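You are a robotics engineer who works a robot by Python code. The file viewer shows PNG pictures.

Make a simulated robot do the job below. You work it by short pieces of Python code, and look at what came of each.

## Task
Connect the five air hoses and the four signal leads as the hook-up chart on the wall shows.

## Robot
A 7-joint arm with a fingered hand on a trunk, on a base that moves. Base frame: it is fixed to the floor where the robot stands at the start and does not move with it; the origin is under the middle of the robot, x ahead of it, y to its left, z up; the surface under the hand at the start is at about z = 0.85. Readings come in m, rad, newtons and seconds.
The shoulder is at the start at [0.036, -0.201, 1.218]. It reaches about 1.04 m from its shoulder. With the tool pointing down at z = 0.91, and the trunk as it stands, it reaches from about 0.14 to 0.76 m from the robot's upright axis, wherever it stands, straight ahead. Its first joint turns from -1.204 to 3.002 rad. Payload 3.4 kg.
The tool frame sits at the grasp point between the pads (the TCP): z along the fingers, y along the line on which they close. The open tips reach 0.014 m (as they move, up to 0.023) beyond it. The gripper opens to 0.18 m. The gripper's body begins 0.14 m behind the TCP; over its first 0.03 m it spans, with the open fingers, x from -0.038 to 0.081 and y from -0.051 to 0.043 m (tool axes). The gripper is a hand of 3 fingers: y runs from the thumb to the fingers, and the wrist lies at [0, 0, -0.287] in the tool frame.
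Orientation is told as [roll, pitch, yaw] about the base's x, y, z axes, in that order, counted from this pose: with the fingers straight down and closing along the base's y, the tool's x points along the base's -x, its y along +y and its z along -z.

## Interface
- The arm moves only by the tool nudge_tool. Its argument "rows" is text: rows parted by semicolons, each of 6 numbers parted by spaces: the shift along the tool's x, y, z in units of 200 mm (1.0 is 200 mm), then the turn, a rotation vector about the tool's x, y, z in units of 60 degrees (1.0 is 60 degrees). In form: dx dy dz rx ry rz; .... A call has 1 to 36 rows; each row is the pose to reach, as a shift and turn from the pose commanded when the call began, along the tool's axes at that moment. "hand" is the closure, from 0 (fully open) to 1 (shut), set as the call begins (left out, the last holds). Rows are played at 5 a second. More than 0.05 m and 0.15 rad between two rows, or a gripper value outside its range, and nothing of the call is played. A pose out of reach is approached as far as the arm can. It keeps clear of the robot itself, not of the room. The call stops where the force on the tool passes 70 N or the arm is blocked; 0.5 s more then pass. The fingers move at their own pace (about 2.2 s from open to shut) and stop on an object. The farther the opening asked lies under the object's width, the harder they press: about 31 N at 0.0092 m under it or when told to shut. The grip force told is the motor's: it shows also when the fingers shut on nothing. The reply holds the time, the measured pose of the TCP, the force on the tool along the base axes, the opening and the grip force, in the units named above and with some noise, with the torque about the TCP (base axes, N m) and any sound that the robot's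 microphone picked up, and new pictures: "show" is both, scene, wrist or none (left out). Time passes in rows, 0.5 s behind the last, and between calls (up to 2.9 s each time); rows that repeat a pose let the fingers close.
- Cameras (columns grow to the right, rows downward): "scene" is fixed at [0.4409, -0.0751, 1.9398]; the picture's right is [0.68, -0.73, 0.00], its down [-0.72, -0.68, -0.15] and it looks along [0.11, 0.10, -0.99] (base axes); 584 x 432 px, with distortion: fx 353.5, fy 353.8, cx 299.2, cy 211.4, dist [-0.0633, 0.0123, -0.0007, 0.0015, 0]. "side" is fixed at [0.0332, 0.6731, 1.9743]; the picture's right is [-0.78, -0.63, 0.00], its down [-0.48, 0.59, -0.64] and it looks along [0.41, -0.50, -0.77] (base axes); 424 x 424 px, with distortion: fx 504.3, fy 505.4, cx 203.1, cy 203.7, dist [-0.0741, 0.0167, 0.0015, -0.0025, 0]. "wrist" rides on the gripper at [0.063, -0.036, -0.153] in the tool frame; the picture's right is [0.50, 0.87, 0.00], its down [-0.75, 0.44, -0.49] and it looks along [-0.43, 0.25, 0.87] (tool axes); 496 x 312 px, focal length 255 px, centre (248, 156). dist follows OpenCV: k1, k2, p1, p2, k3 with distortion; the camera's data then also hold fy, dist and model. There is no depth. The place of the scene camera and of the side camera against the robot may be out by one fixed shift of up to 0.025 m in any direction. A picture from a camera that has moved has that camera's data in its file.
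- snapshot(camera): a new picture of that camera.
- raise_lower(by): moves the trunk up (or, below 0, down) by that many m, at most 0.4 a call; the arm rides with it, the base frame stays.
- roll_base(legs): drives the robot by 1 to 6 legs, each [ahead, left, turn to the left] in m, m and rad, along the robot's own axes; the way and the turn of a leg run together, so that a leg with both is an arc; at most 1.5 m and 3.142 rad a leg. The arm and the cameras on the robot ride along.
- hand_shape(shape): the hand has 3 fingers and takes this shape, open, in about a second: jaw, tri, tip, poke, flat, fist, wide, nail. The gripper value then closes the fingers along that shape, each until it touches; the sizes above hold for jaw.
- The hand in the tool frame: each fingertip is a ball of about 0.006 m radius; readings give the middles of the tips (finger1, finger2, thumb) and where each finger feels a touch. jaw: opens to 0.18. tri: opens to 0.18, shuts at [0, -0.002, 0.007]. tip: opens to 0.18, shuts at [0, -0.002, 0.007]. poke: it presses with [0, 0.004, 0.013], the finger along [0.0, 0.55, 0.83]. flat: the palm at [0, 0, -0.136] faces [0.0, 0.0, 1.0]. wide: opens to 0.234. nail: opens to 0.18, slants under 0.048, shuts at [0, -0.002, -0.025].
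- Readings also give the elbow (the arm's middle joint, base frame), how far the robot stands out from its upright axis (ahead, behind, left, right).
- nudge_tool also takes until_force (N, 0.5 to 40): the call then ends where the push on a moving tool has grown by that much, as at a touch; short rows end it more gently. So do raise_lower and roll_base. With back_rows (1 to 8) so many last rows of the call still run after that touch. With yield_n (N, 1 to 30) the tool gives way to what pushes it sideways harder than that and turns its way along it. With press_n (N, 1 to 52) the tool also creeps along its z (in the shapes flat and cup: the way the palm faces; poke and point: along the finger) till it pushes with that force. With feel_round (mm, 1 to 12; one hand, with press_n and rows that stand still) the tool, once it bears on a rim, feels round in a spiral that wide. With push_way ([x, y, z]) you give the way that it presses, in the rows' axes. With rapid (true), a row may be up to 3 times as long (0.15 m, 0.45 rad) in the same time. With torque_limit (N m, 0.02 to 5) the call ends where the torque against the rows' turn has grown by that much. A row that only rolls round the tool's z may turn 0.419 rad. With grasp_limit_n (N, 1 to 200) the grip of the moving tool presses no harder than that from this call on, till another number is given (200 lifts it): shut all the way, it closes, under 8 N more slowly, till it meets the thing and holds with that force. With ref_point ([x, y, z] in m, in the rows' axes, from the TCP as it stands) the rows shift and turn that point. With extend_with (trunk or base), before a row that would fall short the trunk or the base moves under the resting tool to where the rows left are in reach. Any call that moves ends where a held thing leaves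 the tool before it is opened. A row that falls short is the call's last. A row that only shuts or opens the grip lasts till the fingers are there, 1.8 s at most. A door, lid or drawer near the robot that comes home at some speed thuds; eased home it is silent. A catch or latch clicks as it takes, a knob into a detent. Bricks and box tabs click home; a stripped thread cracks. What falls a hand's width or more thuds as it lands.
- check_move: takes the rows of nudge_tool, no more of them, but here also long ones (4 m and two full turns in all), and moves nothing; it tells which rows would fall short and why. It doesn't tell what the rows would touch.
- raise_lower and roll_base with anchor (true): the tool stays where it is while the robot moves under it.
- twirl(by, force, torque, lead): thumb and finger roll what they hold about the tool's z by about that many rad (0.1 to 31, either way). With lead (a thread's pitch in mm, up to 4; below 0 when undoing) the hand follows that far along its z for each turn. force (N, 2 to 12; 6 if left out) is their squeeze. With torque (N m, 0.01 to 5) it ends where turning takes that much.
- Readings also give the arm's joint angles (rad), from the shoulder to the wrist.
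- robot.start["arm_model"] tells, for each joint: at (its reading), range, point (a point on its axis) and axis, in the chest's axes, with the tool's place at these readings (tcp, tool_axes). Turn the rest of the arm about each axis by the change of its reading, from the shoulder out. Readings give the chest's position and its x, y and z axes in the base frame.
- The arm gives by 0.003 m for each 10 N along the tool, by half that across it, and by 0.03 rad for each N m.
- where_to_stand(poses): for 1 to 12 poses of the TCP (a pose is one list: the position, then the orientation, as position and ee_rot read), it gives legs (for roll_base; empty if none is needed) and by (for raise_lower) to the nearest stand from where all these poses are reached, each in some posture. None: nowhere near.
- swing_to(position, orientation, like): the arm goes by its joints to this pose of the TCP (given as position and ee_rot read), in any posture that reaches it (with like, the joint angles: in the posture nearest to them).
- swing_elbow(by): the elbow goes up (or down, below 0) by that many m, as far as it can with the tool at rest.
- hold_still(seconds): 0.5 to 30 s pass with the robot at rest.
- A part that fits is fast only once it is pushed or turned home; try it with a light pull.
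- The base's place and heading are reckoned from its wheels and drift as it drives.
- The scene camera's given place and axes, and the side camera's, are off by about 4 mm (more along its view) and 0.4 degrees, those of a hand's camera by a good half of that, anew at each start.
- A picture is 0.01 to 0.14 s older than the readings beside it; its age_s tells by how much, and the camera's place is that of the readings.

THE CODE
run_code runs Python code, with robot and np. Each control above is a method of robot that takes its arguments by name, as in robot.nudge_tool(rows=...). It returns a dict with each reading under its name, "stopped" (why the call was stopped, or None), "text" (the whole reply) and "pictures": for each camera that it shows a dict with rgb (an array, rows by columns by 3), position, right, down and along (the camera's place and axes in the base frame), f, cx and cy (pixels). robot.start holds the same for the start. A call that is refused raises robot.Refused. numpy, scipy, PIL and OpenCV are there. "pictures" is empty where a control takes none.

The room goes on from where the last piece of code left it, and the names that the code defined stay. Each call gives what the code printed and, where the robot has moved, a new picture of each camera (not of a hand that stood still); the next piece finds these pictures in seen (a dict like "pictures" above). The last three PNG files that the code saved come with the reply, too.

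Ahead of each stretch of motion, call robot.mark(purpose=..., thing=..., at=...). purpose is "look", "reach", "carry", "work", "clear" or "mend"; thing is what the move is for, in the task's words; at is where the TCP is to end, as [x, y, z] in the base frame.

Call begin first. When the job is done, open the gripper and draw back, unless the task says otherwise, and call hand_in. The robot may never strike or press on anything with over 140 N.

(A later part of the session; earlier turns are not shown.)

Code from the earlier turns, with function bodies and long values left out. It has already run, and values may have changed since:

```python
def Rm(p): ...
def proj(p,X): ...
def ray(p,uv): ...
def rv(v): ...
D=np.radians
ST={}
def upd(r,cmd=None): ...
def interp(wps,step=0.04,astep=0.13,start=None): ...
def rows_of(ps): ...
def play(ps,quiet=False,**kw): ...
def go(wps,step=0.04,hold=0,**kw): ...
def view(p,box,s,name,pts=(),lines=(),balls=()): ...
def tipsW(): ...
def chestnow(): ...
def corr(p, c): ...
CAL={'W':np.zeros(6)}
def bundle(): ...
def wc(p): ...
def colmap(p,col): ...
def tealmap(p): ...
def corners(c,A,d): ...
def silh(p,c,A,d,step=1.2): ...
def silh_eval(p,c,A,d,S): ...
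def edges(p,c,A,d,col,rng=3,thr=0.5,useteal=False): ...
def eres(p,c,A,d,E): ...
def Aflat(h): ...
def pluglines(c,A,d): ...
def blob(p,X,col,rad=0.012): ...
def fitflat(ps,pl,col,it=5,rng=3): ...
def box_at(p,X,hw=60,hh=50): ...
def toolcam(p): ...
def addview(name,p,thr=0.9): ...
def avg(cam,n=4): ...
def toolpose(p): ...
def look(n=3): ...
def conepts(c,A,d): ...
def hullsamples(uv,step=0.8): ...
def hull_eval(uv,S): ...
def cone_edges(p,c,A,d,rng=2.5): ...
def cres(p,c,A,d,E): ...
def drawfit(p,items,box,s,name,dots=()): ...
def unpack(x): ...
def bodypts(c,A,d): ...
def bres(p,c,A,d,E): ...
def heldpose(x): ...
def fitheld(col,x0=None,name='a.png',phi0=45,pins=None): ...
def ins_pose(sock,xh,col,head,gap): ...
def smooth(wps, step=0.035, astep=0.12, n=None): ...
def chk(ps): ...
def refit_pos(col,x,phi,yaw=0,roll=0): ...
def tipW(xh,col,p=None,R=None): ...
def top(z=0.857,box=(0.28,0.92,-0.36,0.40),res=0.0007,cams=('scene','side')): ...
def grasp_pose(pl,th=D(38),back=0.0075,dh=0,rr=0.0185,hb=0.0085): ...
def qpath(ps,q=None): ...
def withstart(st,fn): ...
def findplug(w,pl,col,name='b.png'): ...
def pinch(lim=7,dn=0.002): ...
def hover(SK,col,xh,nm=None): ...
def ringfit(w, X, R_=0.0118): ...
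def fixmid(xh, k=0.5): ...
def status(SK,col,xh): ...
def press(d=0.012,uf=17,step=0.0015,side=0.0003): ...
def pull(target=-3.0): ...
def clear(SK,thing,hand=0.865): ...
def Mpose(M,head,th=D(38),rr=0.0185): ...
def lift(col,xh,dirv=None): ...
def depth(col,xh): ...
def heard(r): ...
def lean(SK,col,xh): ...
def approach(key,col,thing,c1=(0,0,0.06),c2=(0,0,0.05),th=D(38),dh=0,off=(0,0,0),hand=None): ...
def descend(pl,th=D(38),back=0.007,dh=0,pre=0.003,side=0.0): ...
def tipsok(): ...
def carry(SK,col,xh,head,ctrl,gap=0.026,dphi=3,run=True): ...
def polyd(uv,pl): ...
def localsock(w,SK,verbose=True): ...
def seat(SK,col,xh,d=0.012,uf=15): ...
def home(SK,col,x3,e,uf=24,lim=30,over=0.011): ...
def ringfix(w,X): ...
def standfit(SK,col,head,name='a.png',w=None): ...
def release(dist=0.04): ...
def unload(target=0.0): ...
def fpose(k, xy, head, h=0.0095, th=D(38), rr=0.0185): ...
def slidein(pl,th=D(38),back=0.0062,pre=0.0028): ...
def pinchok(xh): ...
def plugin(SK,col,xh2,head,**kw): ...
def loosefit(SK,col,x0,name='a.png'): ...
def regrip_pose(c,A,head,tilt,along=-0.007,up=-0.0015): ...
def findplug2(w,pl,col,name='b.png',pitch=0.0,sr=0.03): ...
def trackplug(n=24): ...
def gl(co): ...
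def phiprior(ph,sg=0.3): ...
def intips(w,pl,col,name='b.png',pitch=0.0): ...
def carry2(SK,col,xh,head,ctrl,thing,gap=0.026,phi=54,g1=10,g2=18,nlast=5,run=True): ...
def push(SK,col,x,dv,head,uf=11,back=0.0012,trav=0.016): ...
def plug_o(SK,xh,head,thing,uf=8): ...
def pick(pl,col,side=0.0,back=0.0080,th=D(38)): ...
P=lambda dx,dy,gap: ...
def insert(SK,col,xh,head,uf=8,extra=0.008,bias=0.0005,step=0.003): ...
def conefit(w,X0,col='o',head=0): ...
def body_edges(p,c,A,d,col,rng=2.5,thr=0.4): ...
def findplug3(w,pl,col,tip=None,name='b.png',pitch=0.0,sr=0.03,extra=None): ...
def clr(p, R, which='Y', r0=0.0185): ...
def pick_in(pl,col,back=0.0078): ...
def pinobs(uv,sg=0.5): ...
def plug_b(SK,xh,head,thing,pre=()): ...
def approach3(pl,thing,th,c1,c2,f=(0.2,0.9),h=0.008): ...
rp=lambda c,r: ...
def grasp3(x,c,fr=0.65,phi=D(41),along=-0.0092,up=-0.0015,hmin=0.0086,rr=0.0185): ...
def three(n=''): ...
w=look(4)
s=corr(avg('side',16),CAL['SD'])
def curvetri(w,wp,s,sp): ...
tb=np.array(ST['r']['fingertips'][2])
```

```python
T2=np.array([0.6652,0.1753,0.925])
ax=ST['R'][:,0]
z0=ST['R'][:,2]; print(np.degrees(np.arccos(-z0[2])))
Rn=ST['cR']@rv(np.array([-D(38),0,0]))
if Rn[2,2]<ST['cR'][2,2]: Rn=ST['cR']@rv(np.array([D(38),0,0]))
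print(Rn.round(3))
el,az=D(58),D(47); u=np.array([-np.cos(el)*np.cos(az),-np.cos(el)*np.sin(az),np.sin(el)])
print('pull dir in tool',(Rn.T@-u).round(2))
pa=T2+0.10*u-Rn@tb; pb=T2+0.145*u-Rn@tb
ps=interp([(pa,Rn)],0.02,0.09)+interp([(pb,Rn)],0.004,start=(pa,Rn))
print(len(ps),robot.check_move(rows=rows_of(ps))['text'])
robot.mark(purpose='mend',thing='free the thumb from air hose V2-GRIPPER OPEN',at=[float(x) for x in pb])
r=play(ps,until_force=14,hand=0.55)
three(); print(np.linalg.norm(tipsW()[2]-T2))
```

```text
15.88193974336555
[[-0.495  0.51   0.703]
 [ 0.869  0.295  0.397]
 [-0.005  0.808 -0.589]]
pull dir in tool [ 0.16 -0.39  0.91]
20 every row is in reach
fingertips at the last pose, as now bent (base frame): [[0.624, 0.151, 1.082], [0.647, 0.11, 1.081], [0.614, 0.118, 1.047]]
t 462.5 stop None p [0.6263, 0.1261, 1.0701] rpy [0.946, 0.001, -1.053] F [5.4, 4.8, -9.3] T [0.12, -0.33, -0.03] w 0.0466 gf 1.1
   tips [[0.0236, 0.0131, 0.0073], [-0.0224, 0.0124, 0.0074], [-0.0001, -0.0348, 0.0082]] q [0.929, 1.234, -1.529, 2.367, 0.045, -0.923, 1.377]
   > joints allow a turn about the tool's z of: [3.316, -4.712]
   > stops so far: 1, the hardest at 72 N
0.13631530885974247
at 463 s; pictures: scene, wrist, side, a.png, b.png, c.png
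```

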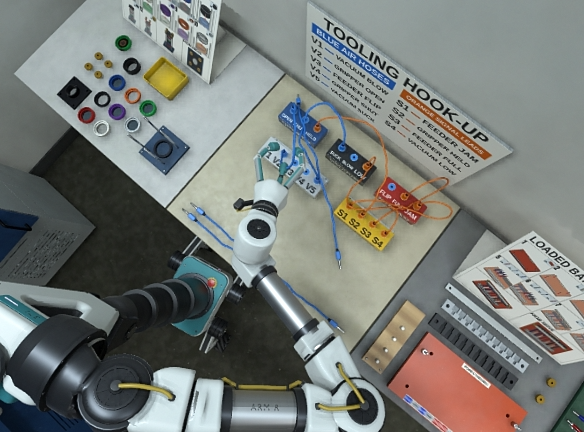

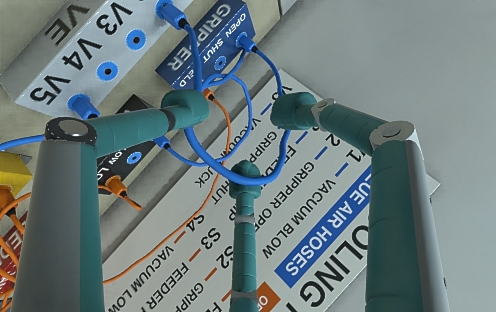

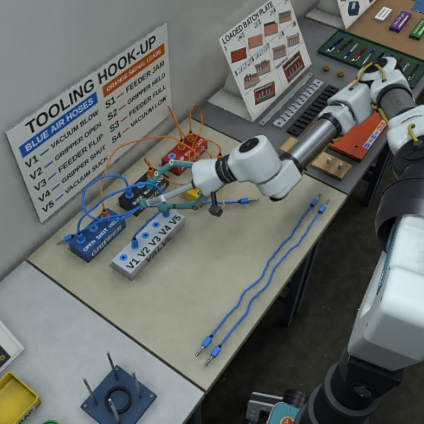

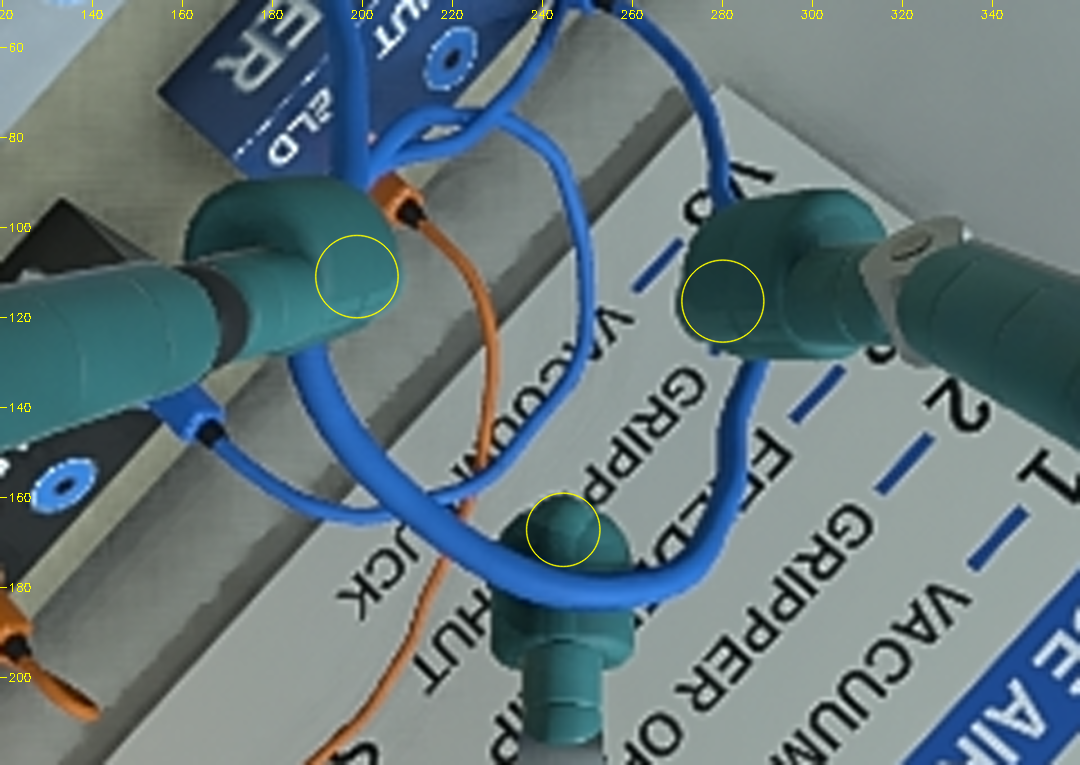

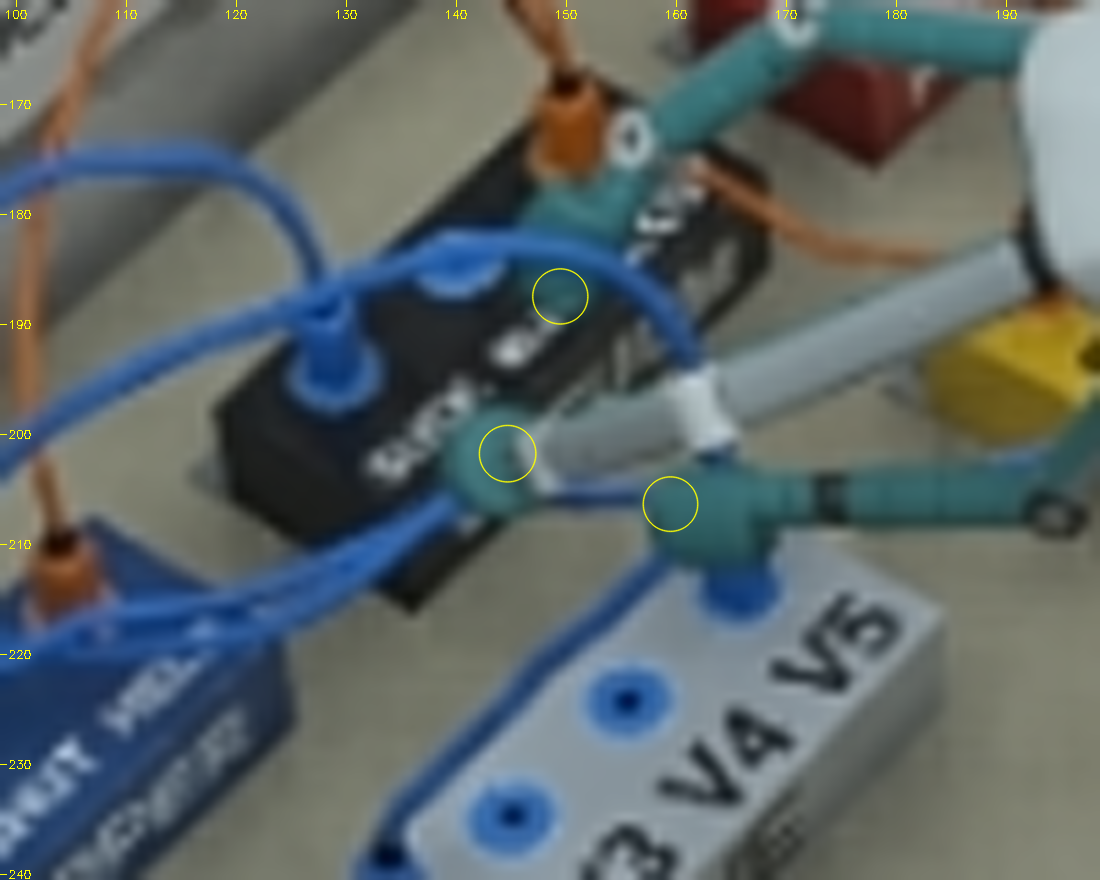

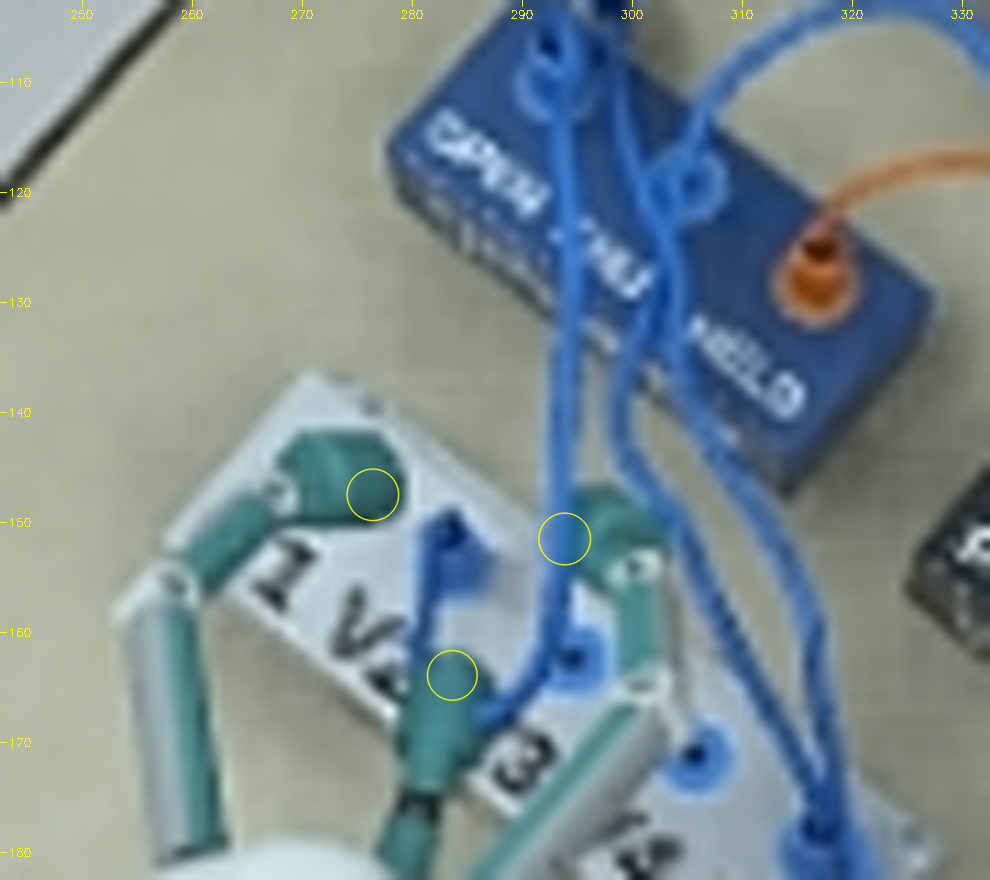

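```python
pc=ST['cp']+0.016*u
r=go([(pc,ST['cR'],0.002)],until_force=13,hold=2)
three(); print(np.linalg.norm(tipsW()[2]-T2))
```

```text
t 464.9 stop stopped in row 9: the force on the tool changed by as much as was asked; the commanded pose now lies on the row's line, as far along as the tool got p [0.6257, 0.1231, 1.0736] rpy [0.975, 0.007, -1.062] F [6.8, 6.3, -12.0] T [0.25, -0.5, -0.1] w 0.0484 gf 0.4
   tips [[0.0236, 0.0131, 0.0073], [-0.0224, 0.0124, 0.0074], [0.0005, -0.0382, 0.009]] q [0.902, 1.251, -1.515, 2.372, -0.007, -0.909, 1.412]
   > joints allow a turn about the tool's z of: [3.316, -4.712]
   > stops so far: 1, the hardest at 72 N
   > stopped in row 9: the force on the tool changed by as much as was asked; the commanded pose now lies on the row's line, as far along as the tool got
0.13907851800316573
at 465 s; pictures: scene, wrist, side, a.png, b.png, c.png
```

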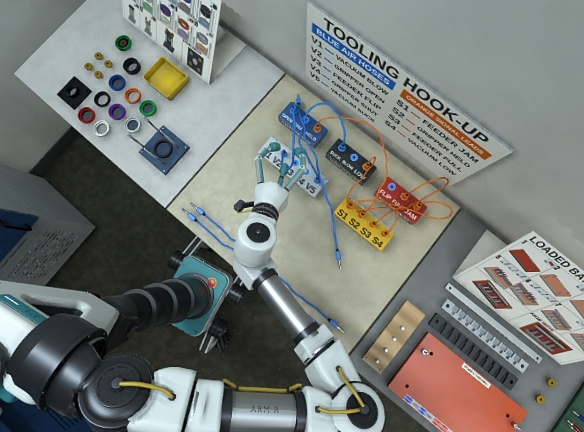

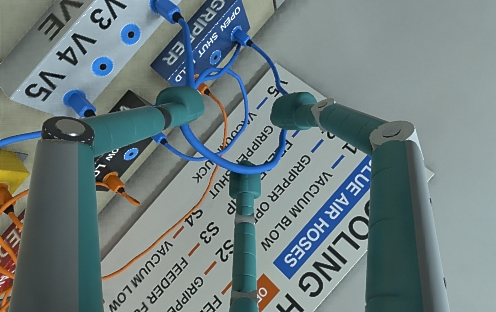

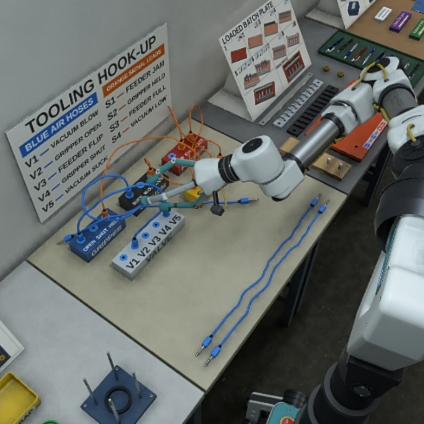

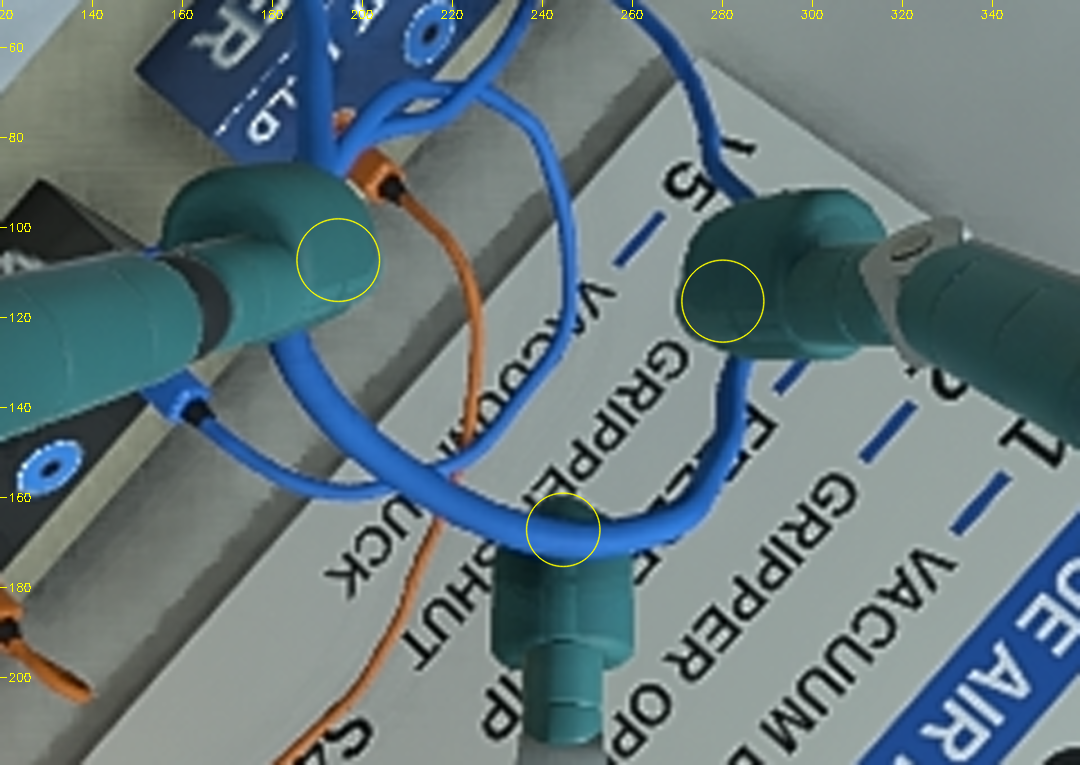

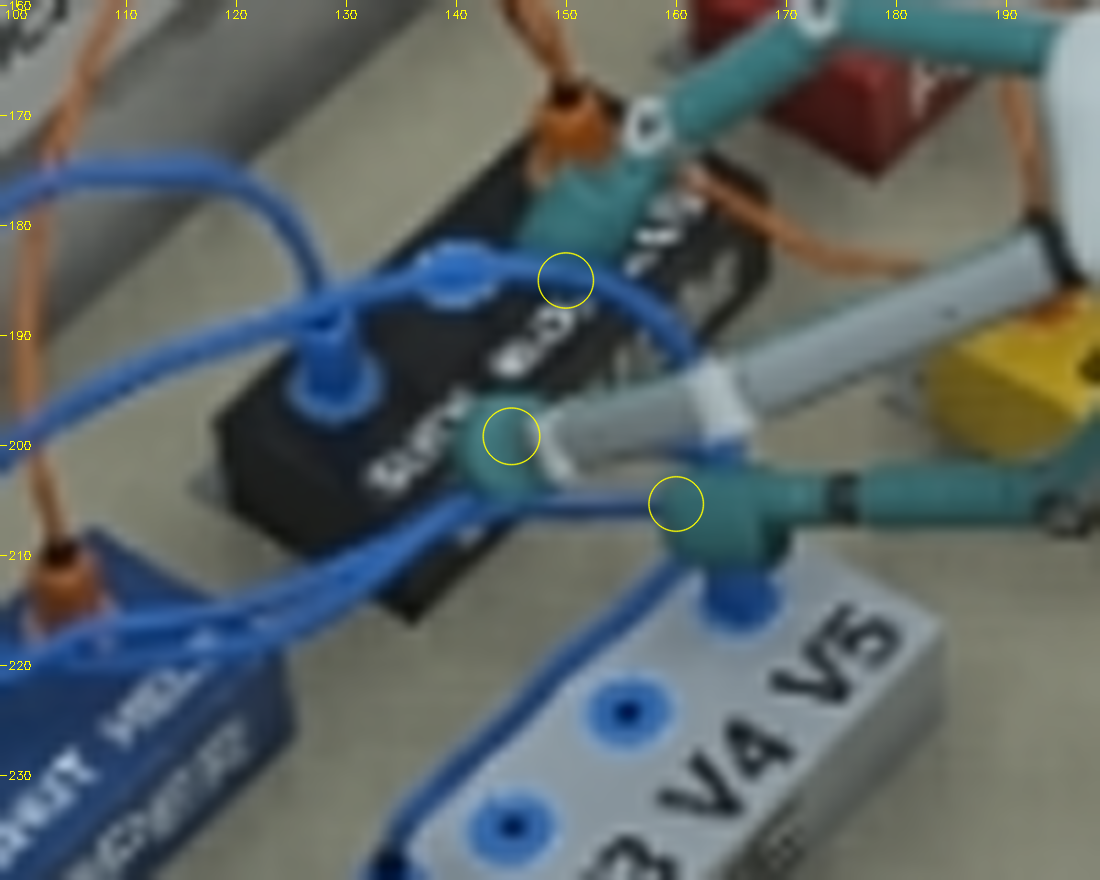

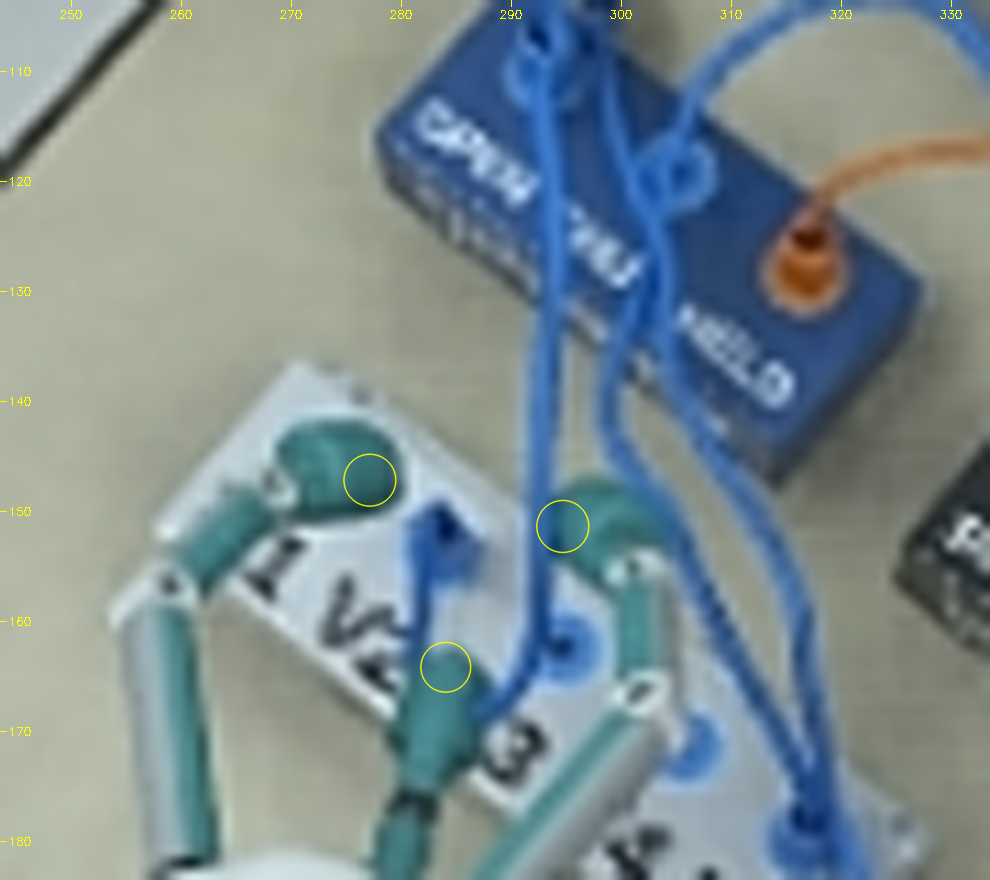

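```python
pc=ST['cp']-0.016*u
r=go([(pc,ST['cR'],0.004)],hold=4,hand=0.2)
print(r['text'])
three(); print(np.linalg.norm(tipsW()[2]-T2))
```

```text
t 467.5 stop None p [0.628, 0.1255, 1.066] rpy [0.961, 0.004, -1.059] F [2.6, 0.6, 0.4] T [0.06, -0.1, -0.01] w 0.144 gf 0.0
   tips [[0.0672, 0.0386, 0.0084], [-0.0677, 0.0391, 0.0074], [0.0, -0.0783, 0.0074]] q [0.901, 1.223, -1.515, 2.346, 0.01, -0.909, 1.396]
   > mean force: [1.35, 0.95, -0.5]
   > joints allow a turn about the tool's z of: [3.316, -4.887]
   > stops so far: 1, the hardest at 72 N
time: 467.5
position: [0.628, 0.1255, 1.066]
ee_rot: [0.961, 0.004, -1.059]
force: [2.6, 0.6, 0.4]
mean force: [1.35, 0.95, -0.5]
torque: [0.06, -0.1, -0.01]
width: 0.144
gripper_force: 0.0
shape: jaw
fingertips: [[0.0672, 0.0386, 0.0084], [-0.0677, 0.0391, 0.0074], [0.0, -0.0783, 0.0074]]
joint angles: [0.901, 1.223, -1.515, 2.346, 0.01, -0.909, 1.396]
elbow: [0.3094, -0.3262, 1.2817]
joints allow a turn about the tool's z of: [3.316, -4.887]
trunk travel left (down, up): [-0.486, 0.057]
robot x, y, heading: [0.0286, 0.1674, 0.257]
stands out: [0.625, 0.27, 0.262, 0.628]
chest position: [0.0342, 0.1648, 1.3794]
chest axes: [[0.9681, 0.2505, -0.0038], [-0.2504, 0.9681, 0.0049], [0.0049, -0.0038, 1.0]]
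stops so far: 1, the hardest at 72 N
0.12310562022360062
at 468 s; pictures: scene, wrist, side, a.png, b.png, c.png
```

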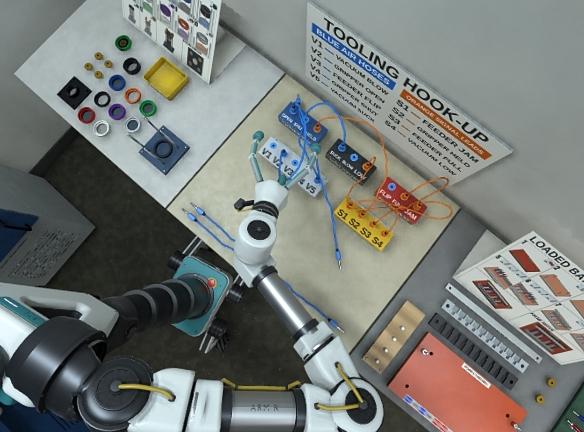

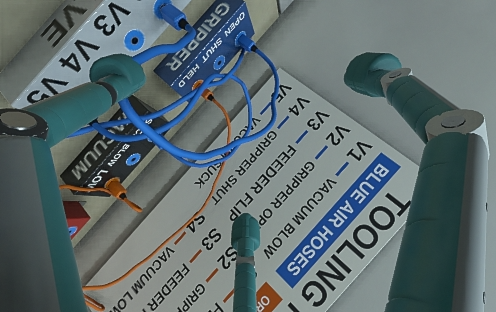

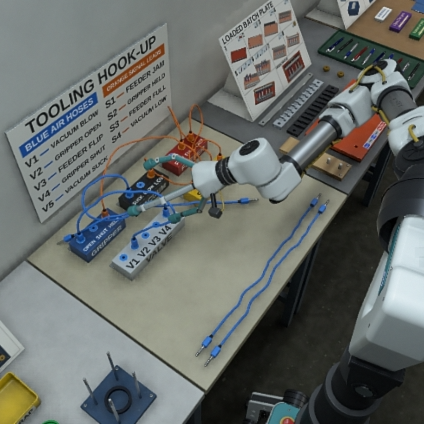

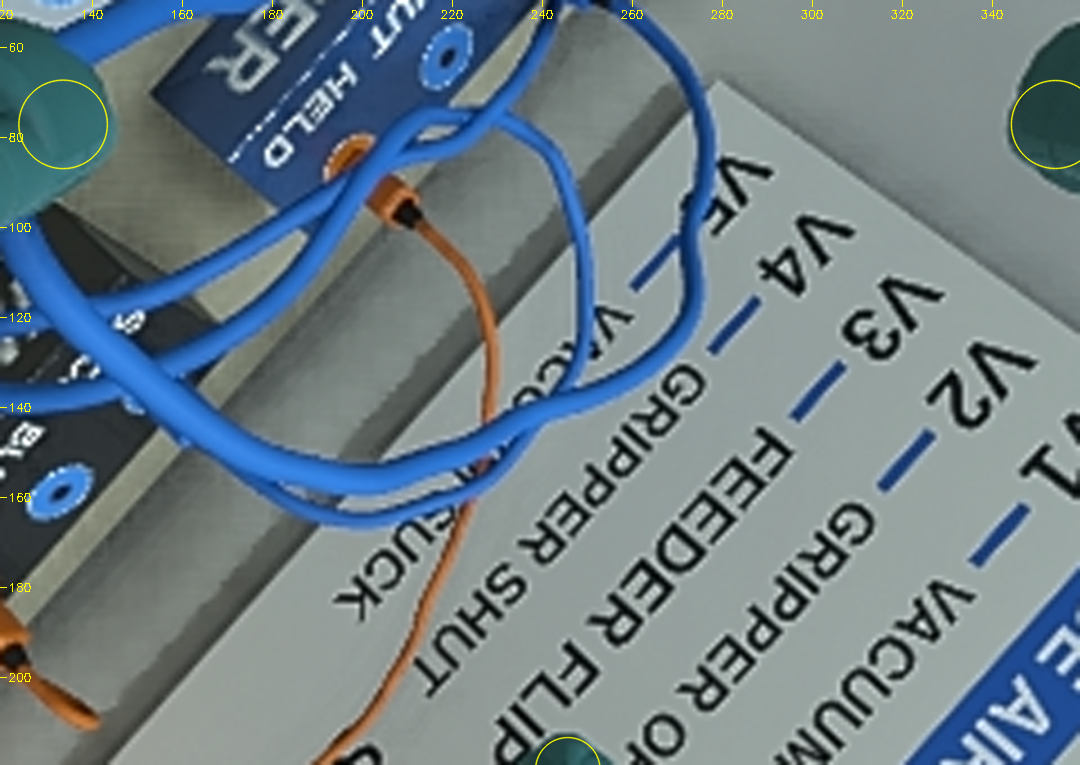

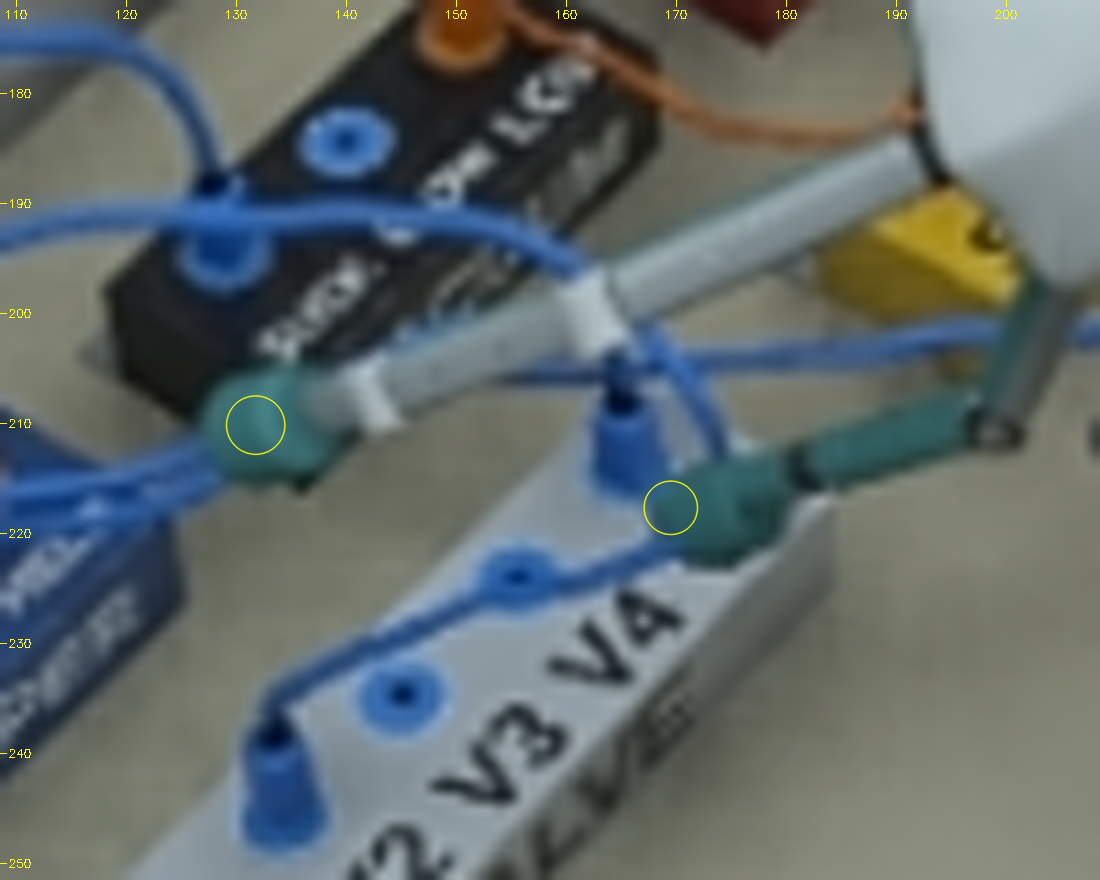

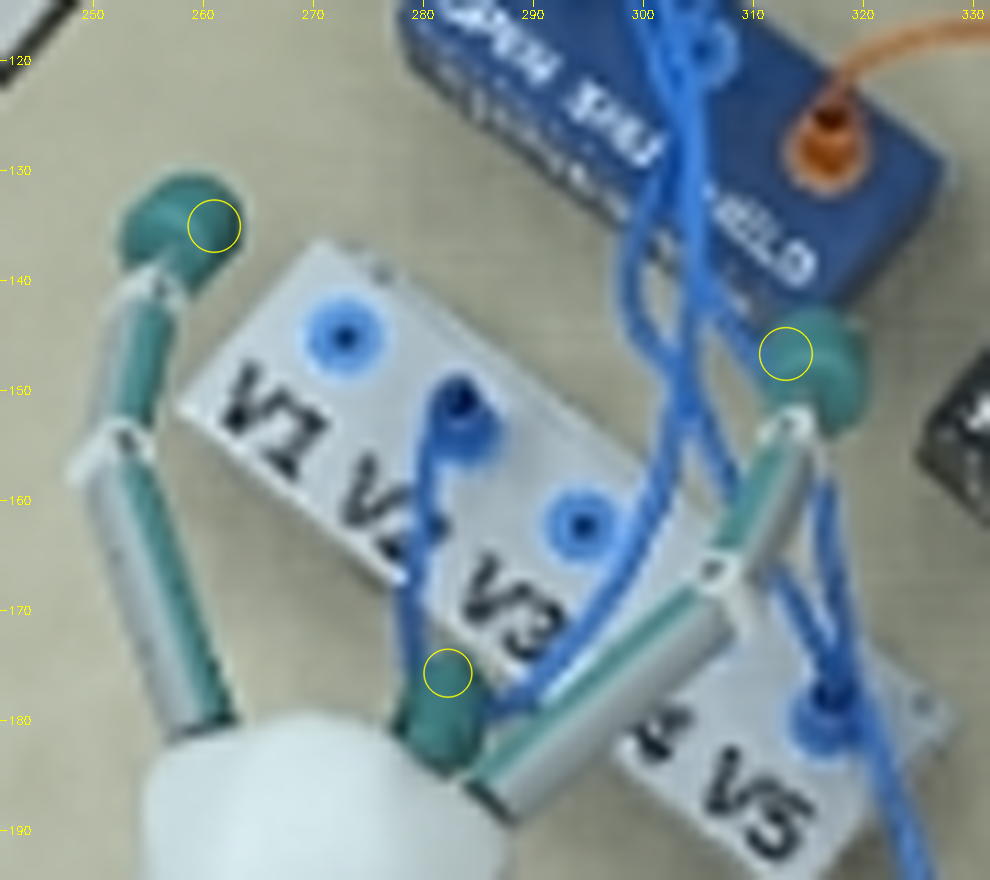

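```python
tb=np.array(ST['r']['fingertips'][2]); Rc=ST['cR'].copy()
u0=(ST['cp']+Rc@tb-T2); L0=np.linalg.norm(u0); u0/=L0
u1=np.array([-0.33,0.82,0.46]); u1/=np.linalg.norm(u1)
print(u0.round(2),L0,'pull in tool',(Rc.T@-u1).round(2))
om=np.arccos(u0@u1); ps=[]
for t in np.linspace(0,1,13)[1:]:
    uu=(np.sin((1-t)*om)*u0+np.sin(t*om)*u1)/np.sin(om); ps.append((T2+(L0+(0.118-L0)*t)*uu-Rc@tb,Rc))
pe=T2+0.150*u1-Rc@tb
ps+=interp([(pe,Rc)],0.004,start=ps[-1])
print(robot.check_move(rows=rows_of(ps))['text'])
robot.mark(purpose='mend',thing='free the thumb from air hose V2-GRIPPER OPEN',at=[float(x) for x in pe])
r=play(ps,until_force=20)
def three():
    t=tipsW()[2]
    w=look(4); uu,vv=proj(w,t).astype(int); x0=max(0,uu-70); y0=max(0,vv-70); view(w,(x0,y0,x0+200,y0+150),5,'a.png',balls=[(t,0.006) for t in tipsW()])
    s=corr(avg('side',10),CAL['SD']); uu,vv=proj(s,t).astype(int); view(s,(uu-50,vv-50,uu+50,vv+30),10,'b.png',balls=[(t,0.006) for t in tipsW()])
    s=corr(avg('scene',10),CAL['SC']); uu,vv=proj(s,t).astype(int); view(s,(uu-30,vv-55,uu+60,vv+25),10,'c.png',balls=[(t,0.006) for t in tipsW()])
three(); print(np.linalg.norm(tipsW()[2]-T2))
```

```text
[-0.58 -0.55  0.6 ] 0.12310562022360062 pull in tool [-0.88 -0.44  0.17]
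every row is in reach
fingertips at the last pose, as now bent (base frame): [[0.641, 0.39, 1.088], [0.707, 0.272, 1.088], [0.615, 0.298, 0.993]]
t 477.2 stop stopped in row 20: the force on the tool changed by as much as was asked; the commanded pose now lies on the row's line, as far along as the tool got p [0.6581, 0.2973, 1.0505] rpy [0.946, -0.082, -1.042] F [3.2, -11.4, -4.0] T [-0.78, -0.34, 0.36] w 0.1425 gf 0.0
   tips [[0.0672, 0.0386, 0.0084], [-0.0677, 0.0391, 0.0074], [0.0003, -0.076, 0.0068]] q [1.025, 0.682, -1.571, 2.087, 0.086, -1.234, 1.323]
   > joints allow a turn about the tool's z of: [2.967, -5.236]
   > stops so far: 1, the hardest at 72 N
   > stopped in row 20: the force on the tool changed by as much as was asked; the commanded pose now lies on the row's line, as far along as the tool got
0.1216313305429976
at 477 s; pictures: scene, wrist, side, a.png, b.png, c.png
```

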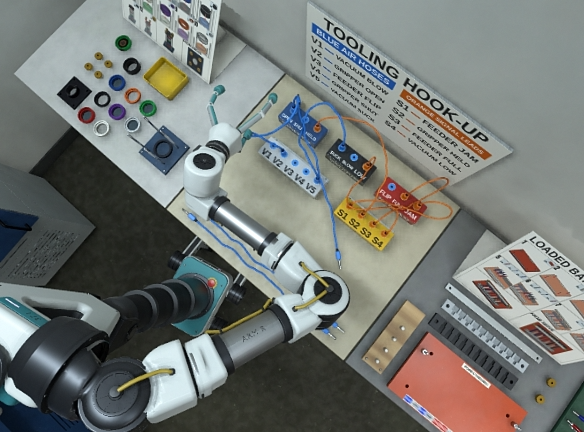

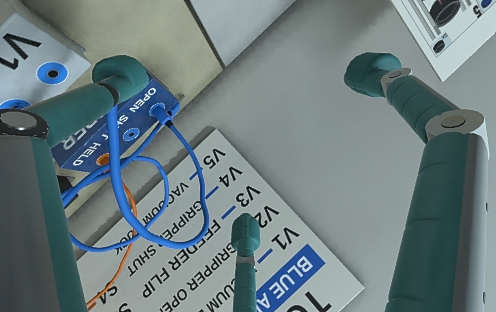

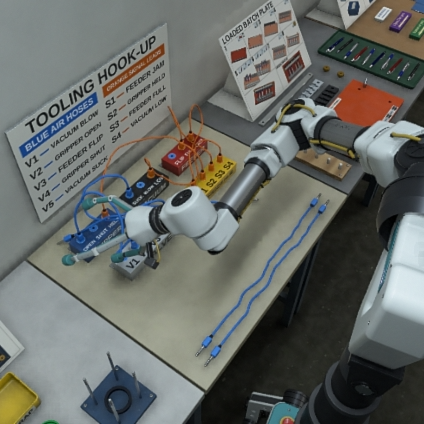

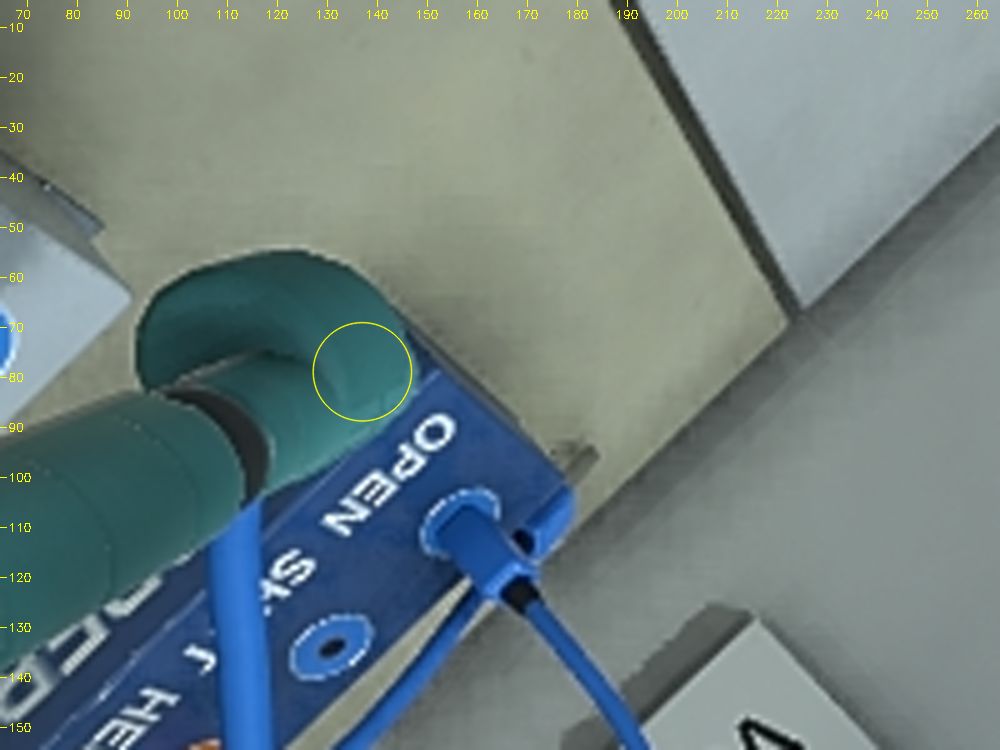

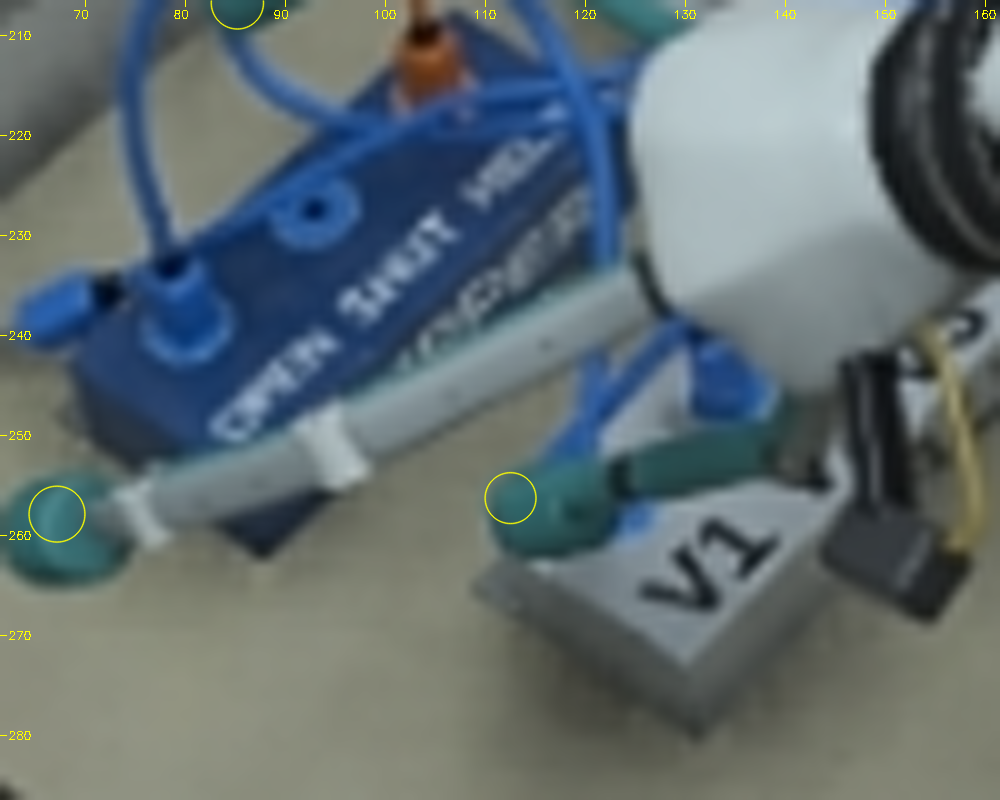

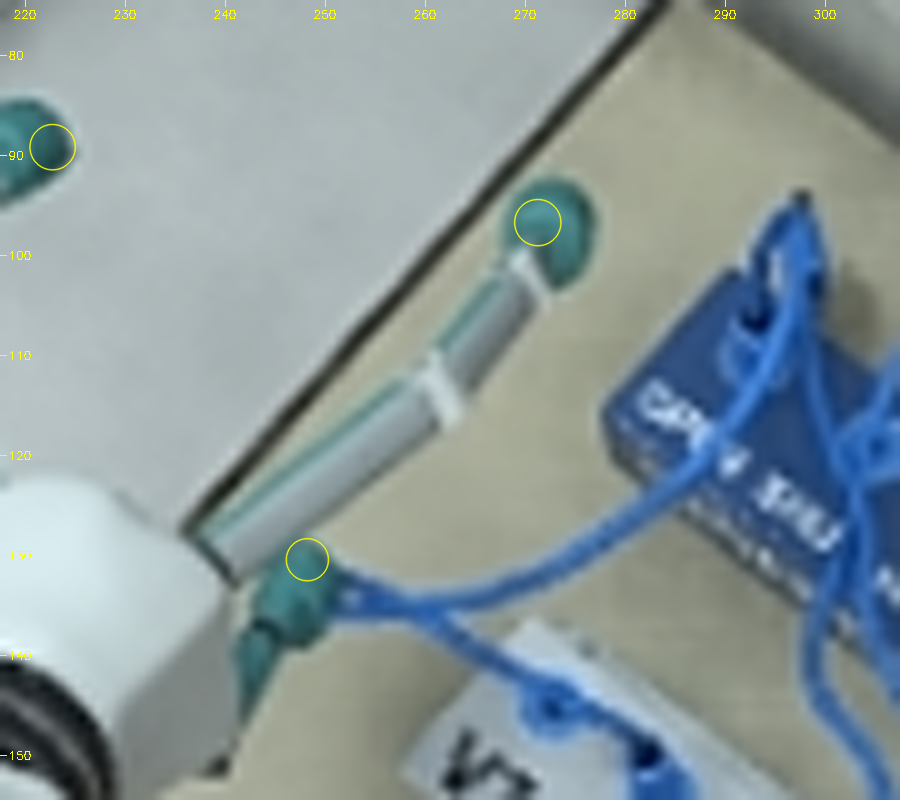

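```python
tb=np.array([0,-0.0783,0.0074]); Rc=ST['cR'].copy()
Rn=rv(np.array([0,0,D(68)]))@Rc
th0=ST['cp']+Rc@tb
u2=np.array([-0.20,0.89,0.41]); u2/=np.linalg.norm(u2)
print('pull in tool',(Rn.T@-u2).round(2))
ps=[]
for t in np.linspace(0,1,13)[1:]:
    Rt=rv(np.array([0,0,D(68)*t]))@Rc; k=min(1,t*3)
    ps.append((th0*(1-k)+k*(T2+0.110*(u1*(1-t)+u2*t))-Rt@tb,Rt))
pe=T2+0.150*u2-Rn@tb
ps+=interp([(pe,Rn)],0.004,start=ps[-1])
c=robot.check_move(rows=rows_of(ps))['text']; print(c)
if 'every row' in c:
    robot.mark(purpose='mend',thing='free the thumb from air hose V2-GRIPPER OPEN',at=[float(x) for x in pe])
    r=play(ps,until_force=20)
    three(); print(np.linalg.norm(tipsW()[2]-T2))
```

```text
pull in tool [-0.04 -0.87 -0.5 ]
every row is in reach
fingertips at the last pose, as now bent (base frame): [[0.55, 0.372, 1.08], [0.684, 0.389, 1.09], [0.632, 0.317, 0.99]]
t 482.1 stop None p [0.6215, 0.352, 1.0563] rpy [0.982, -0.072, 0.134] F [-0.8, -0.3, 0.1] T [0.0, -0.02, 0.02] w 0.1453 gf 0.0
   tips [[0.0679, 0.0392, 0.0076], [-0.0677, 0.0391, 0.0074], [-0.0003, -0.0785, 0.0078]] q [1.707, 0.651, -2.361, 1.597, 0.211, 0.447, 1.052]
   > joints allow a turn about the tool's z of: [2.269, -4.887]
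   > stops so far: 1, the hardest at 72 N
0.15870978239347153
at 482 s; pictures: scene, wrist, side, a.png, b.png, c.png
```

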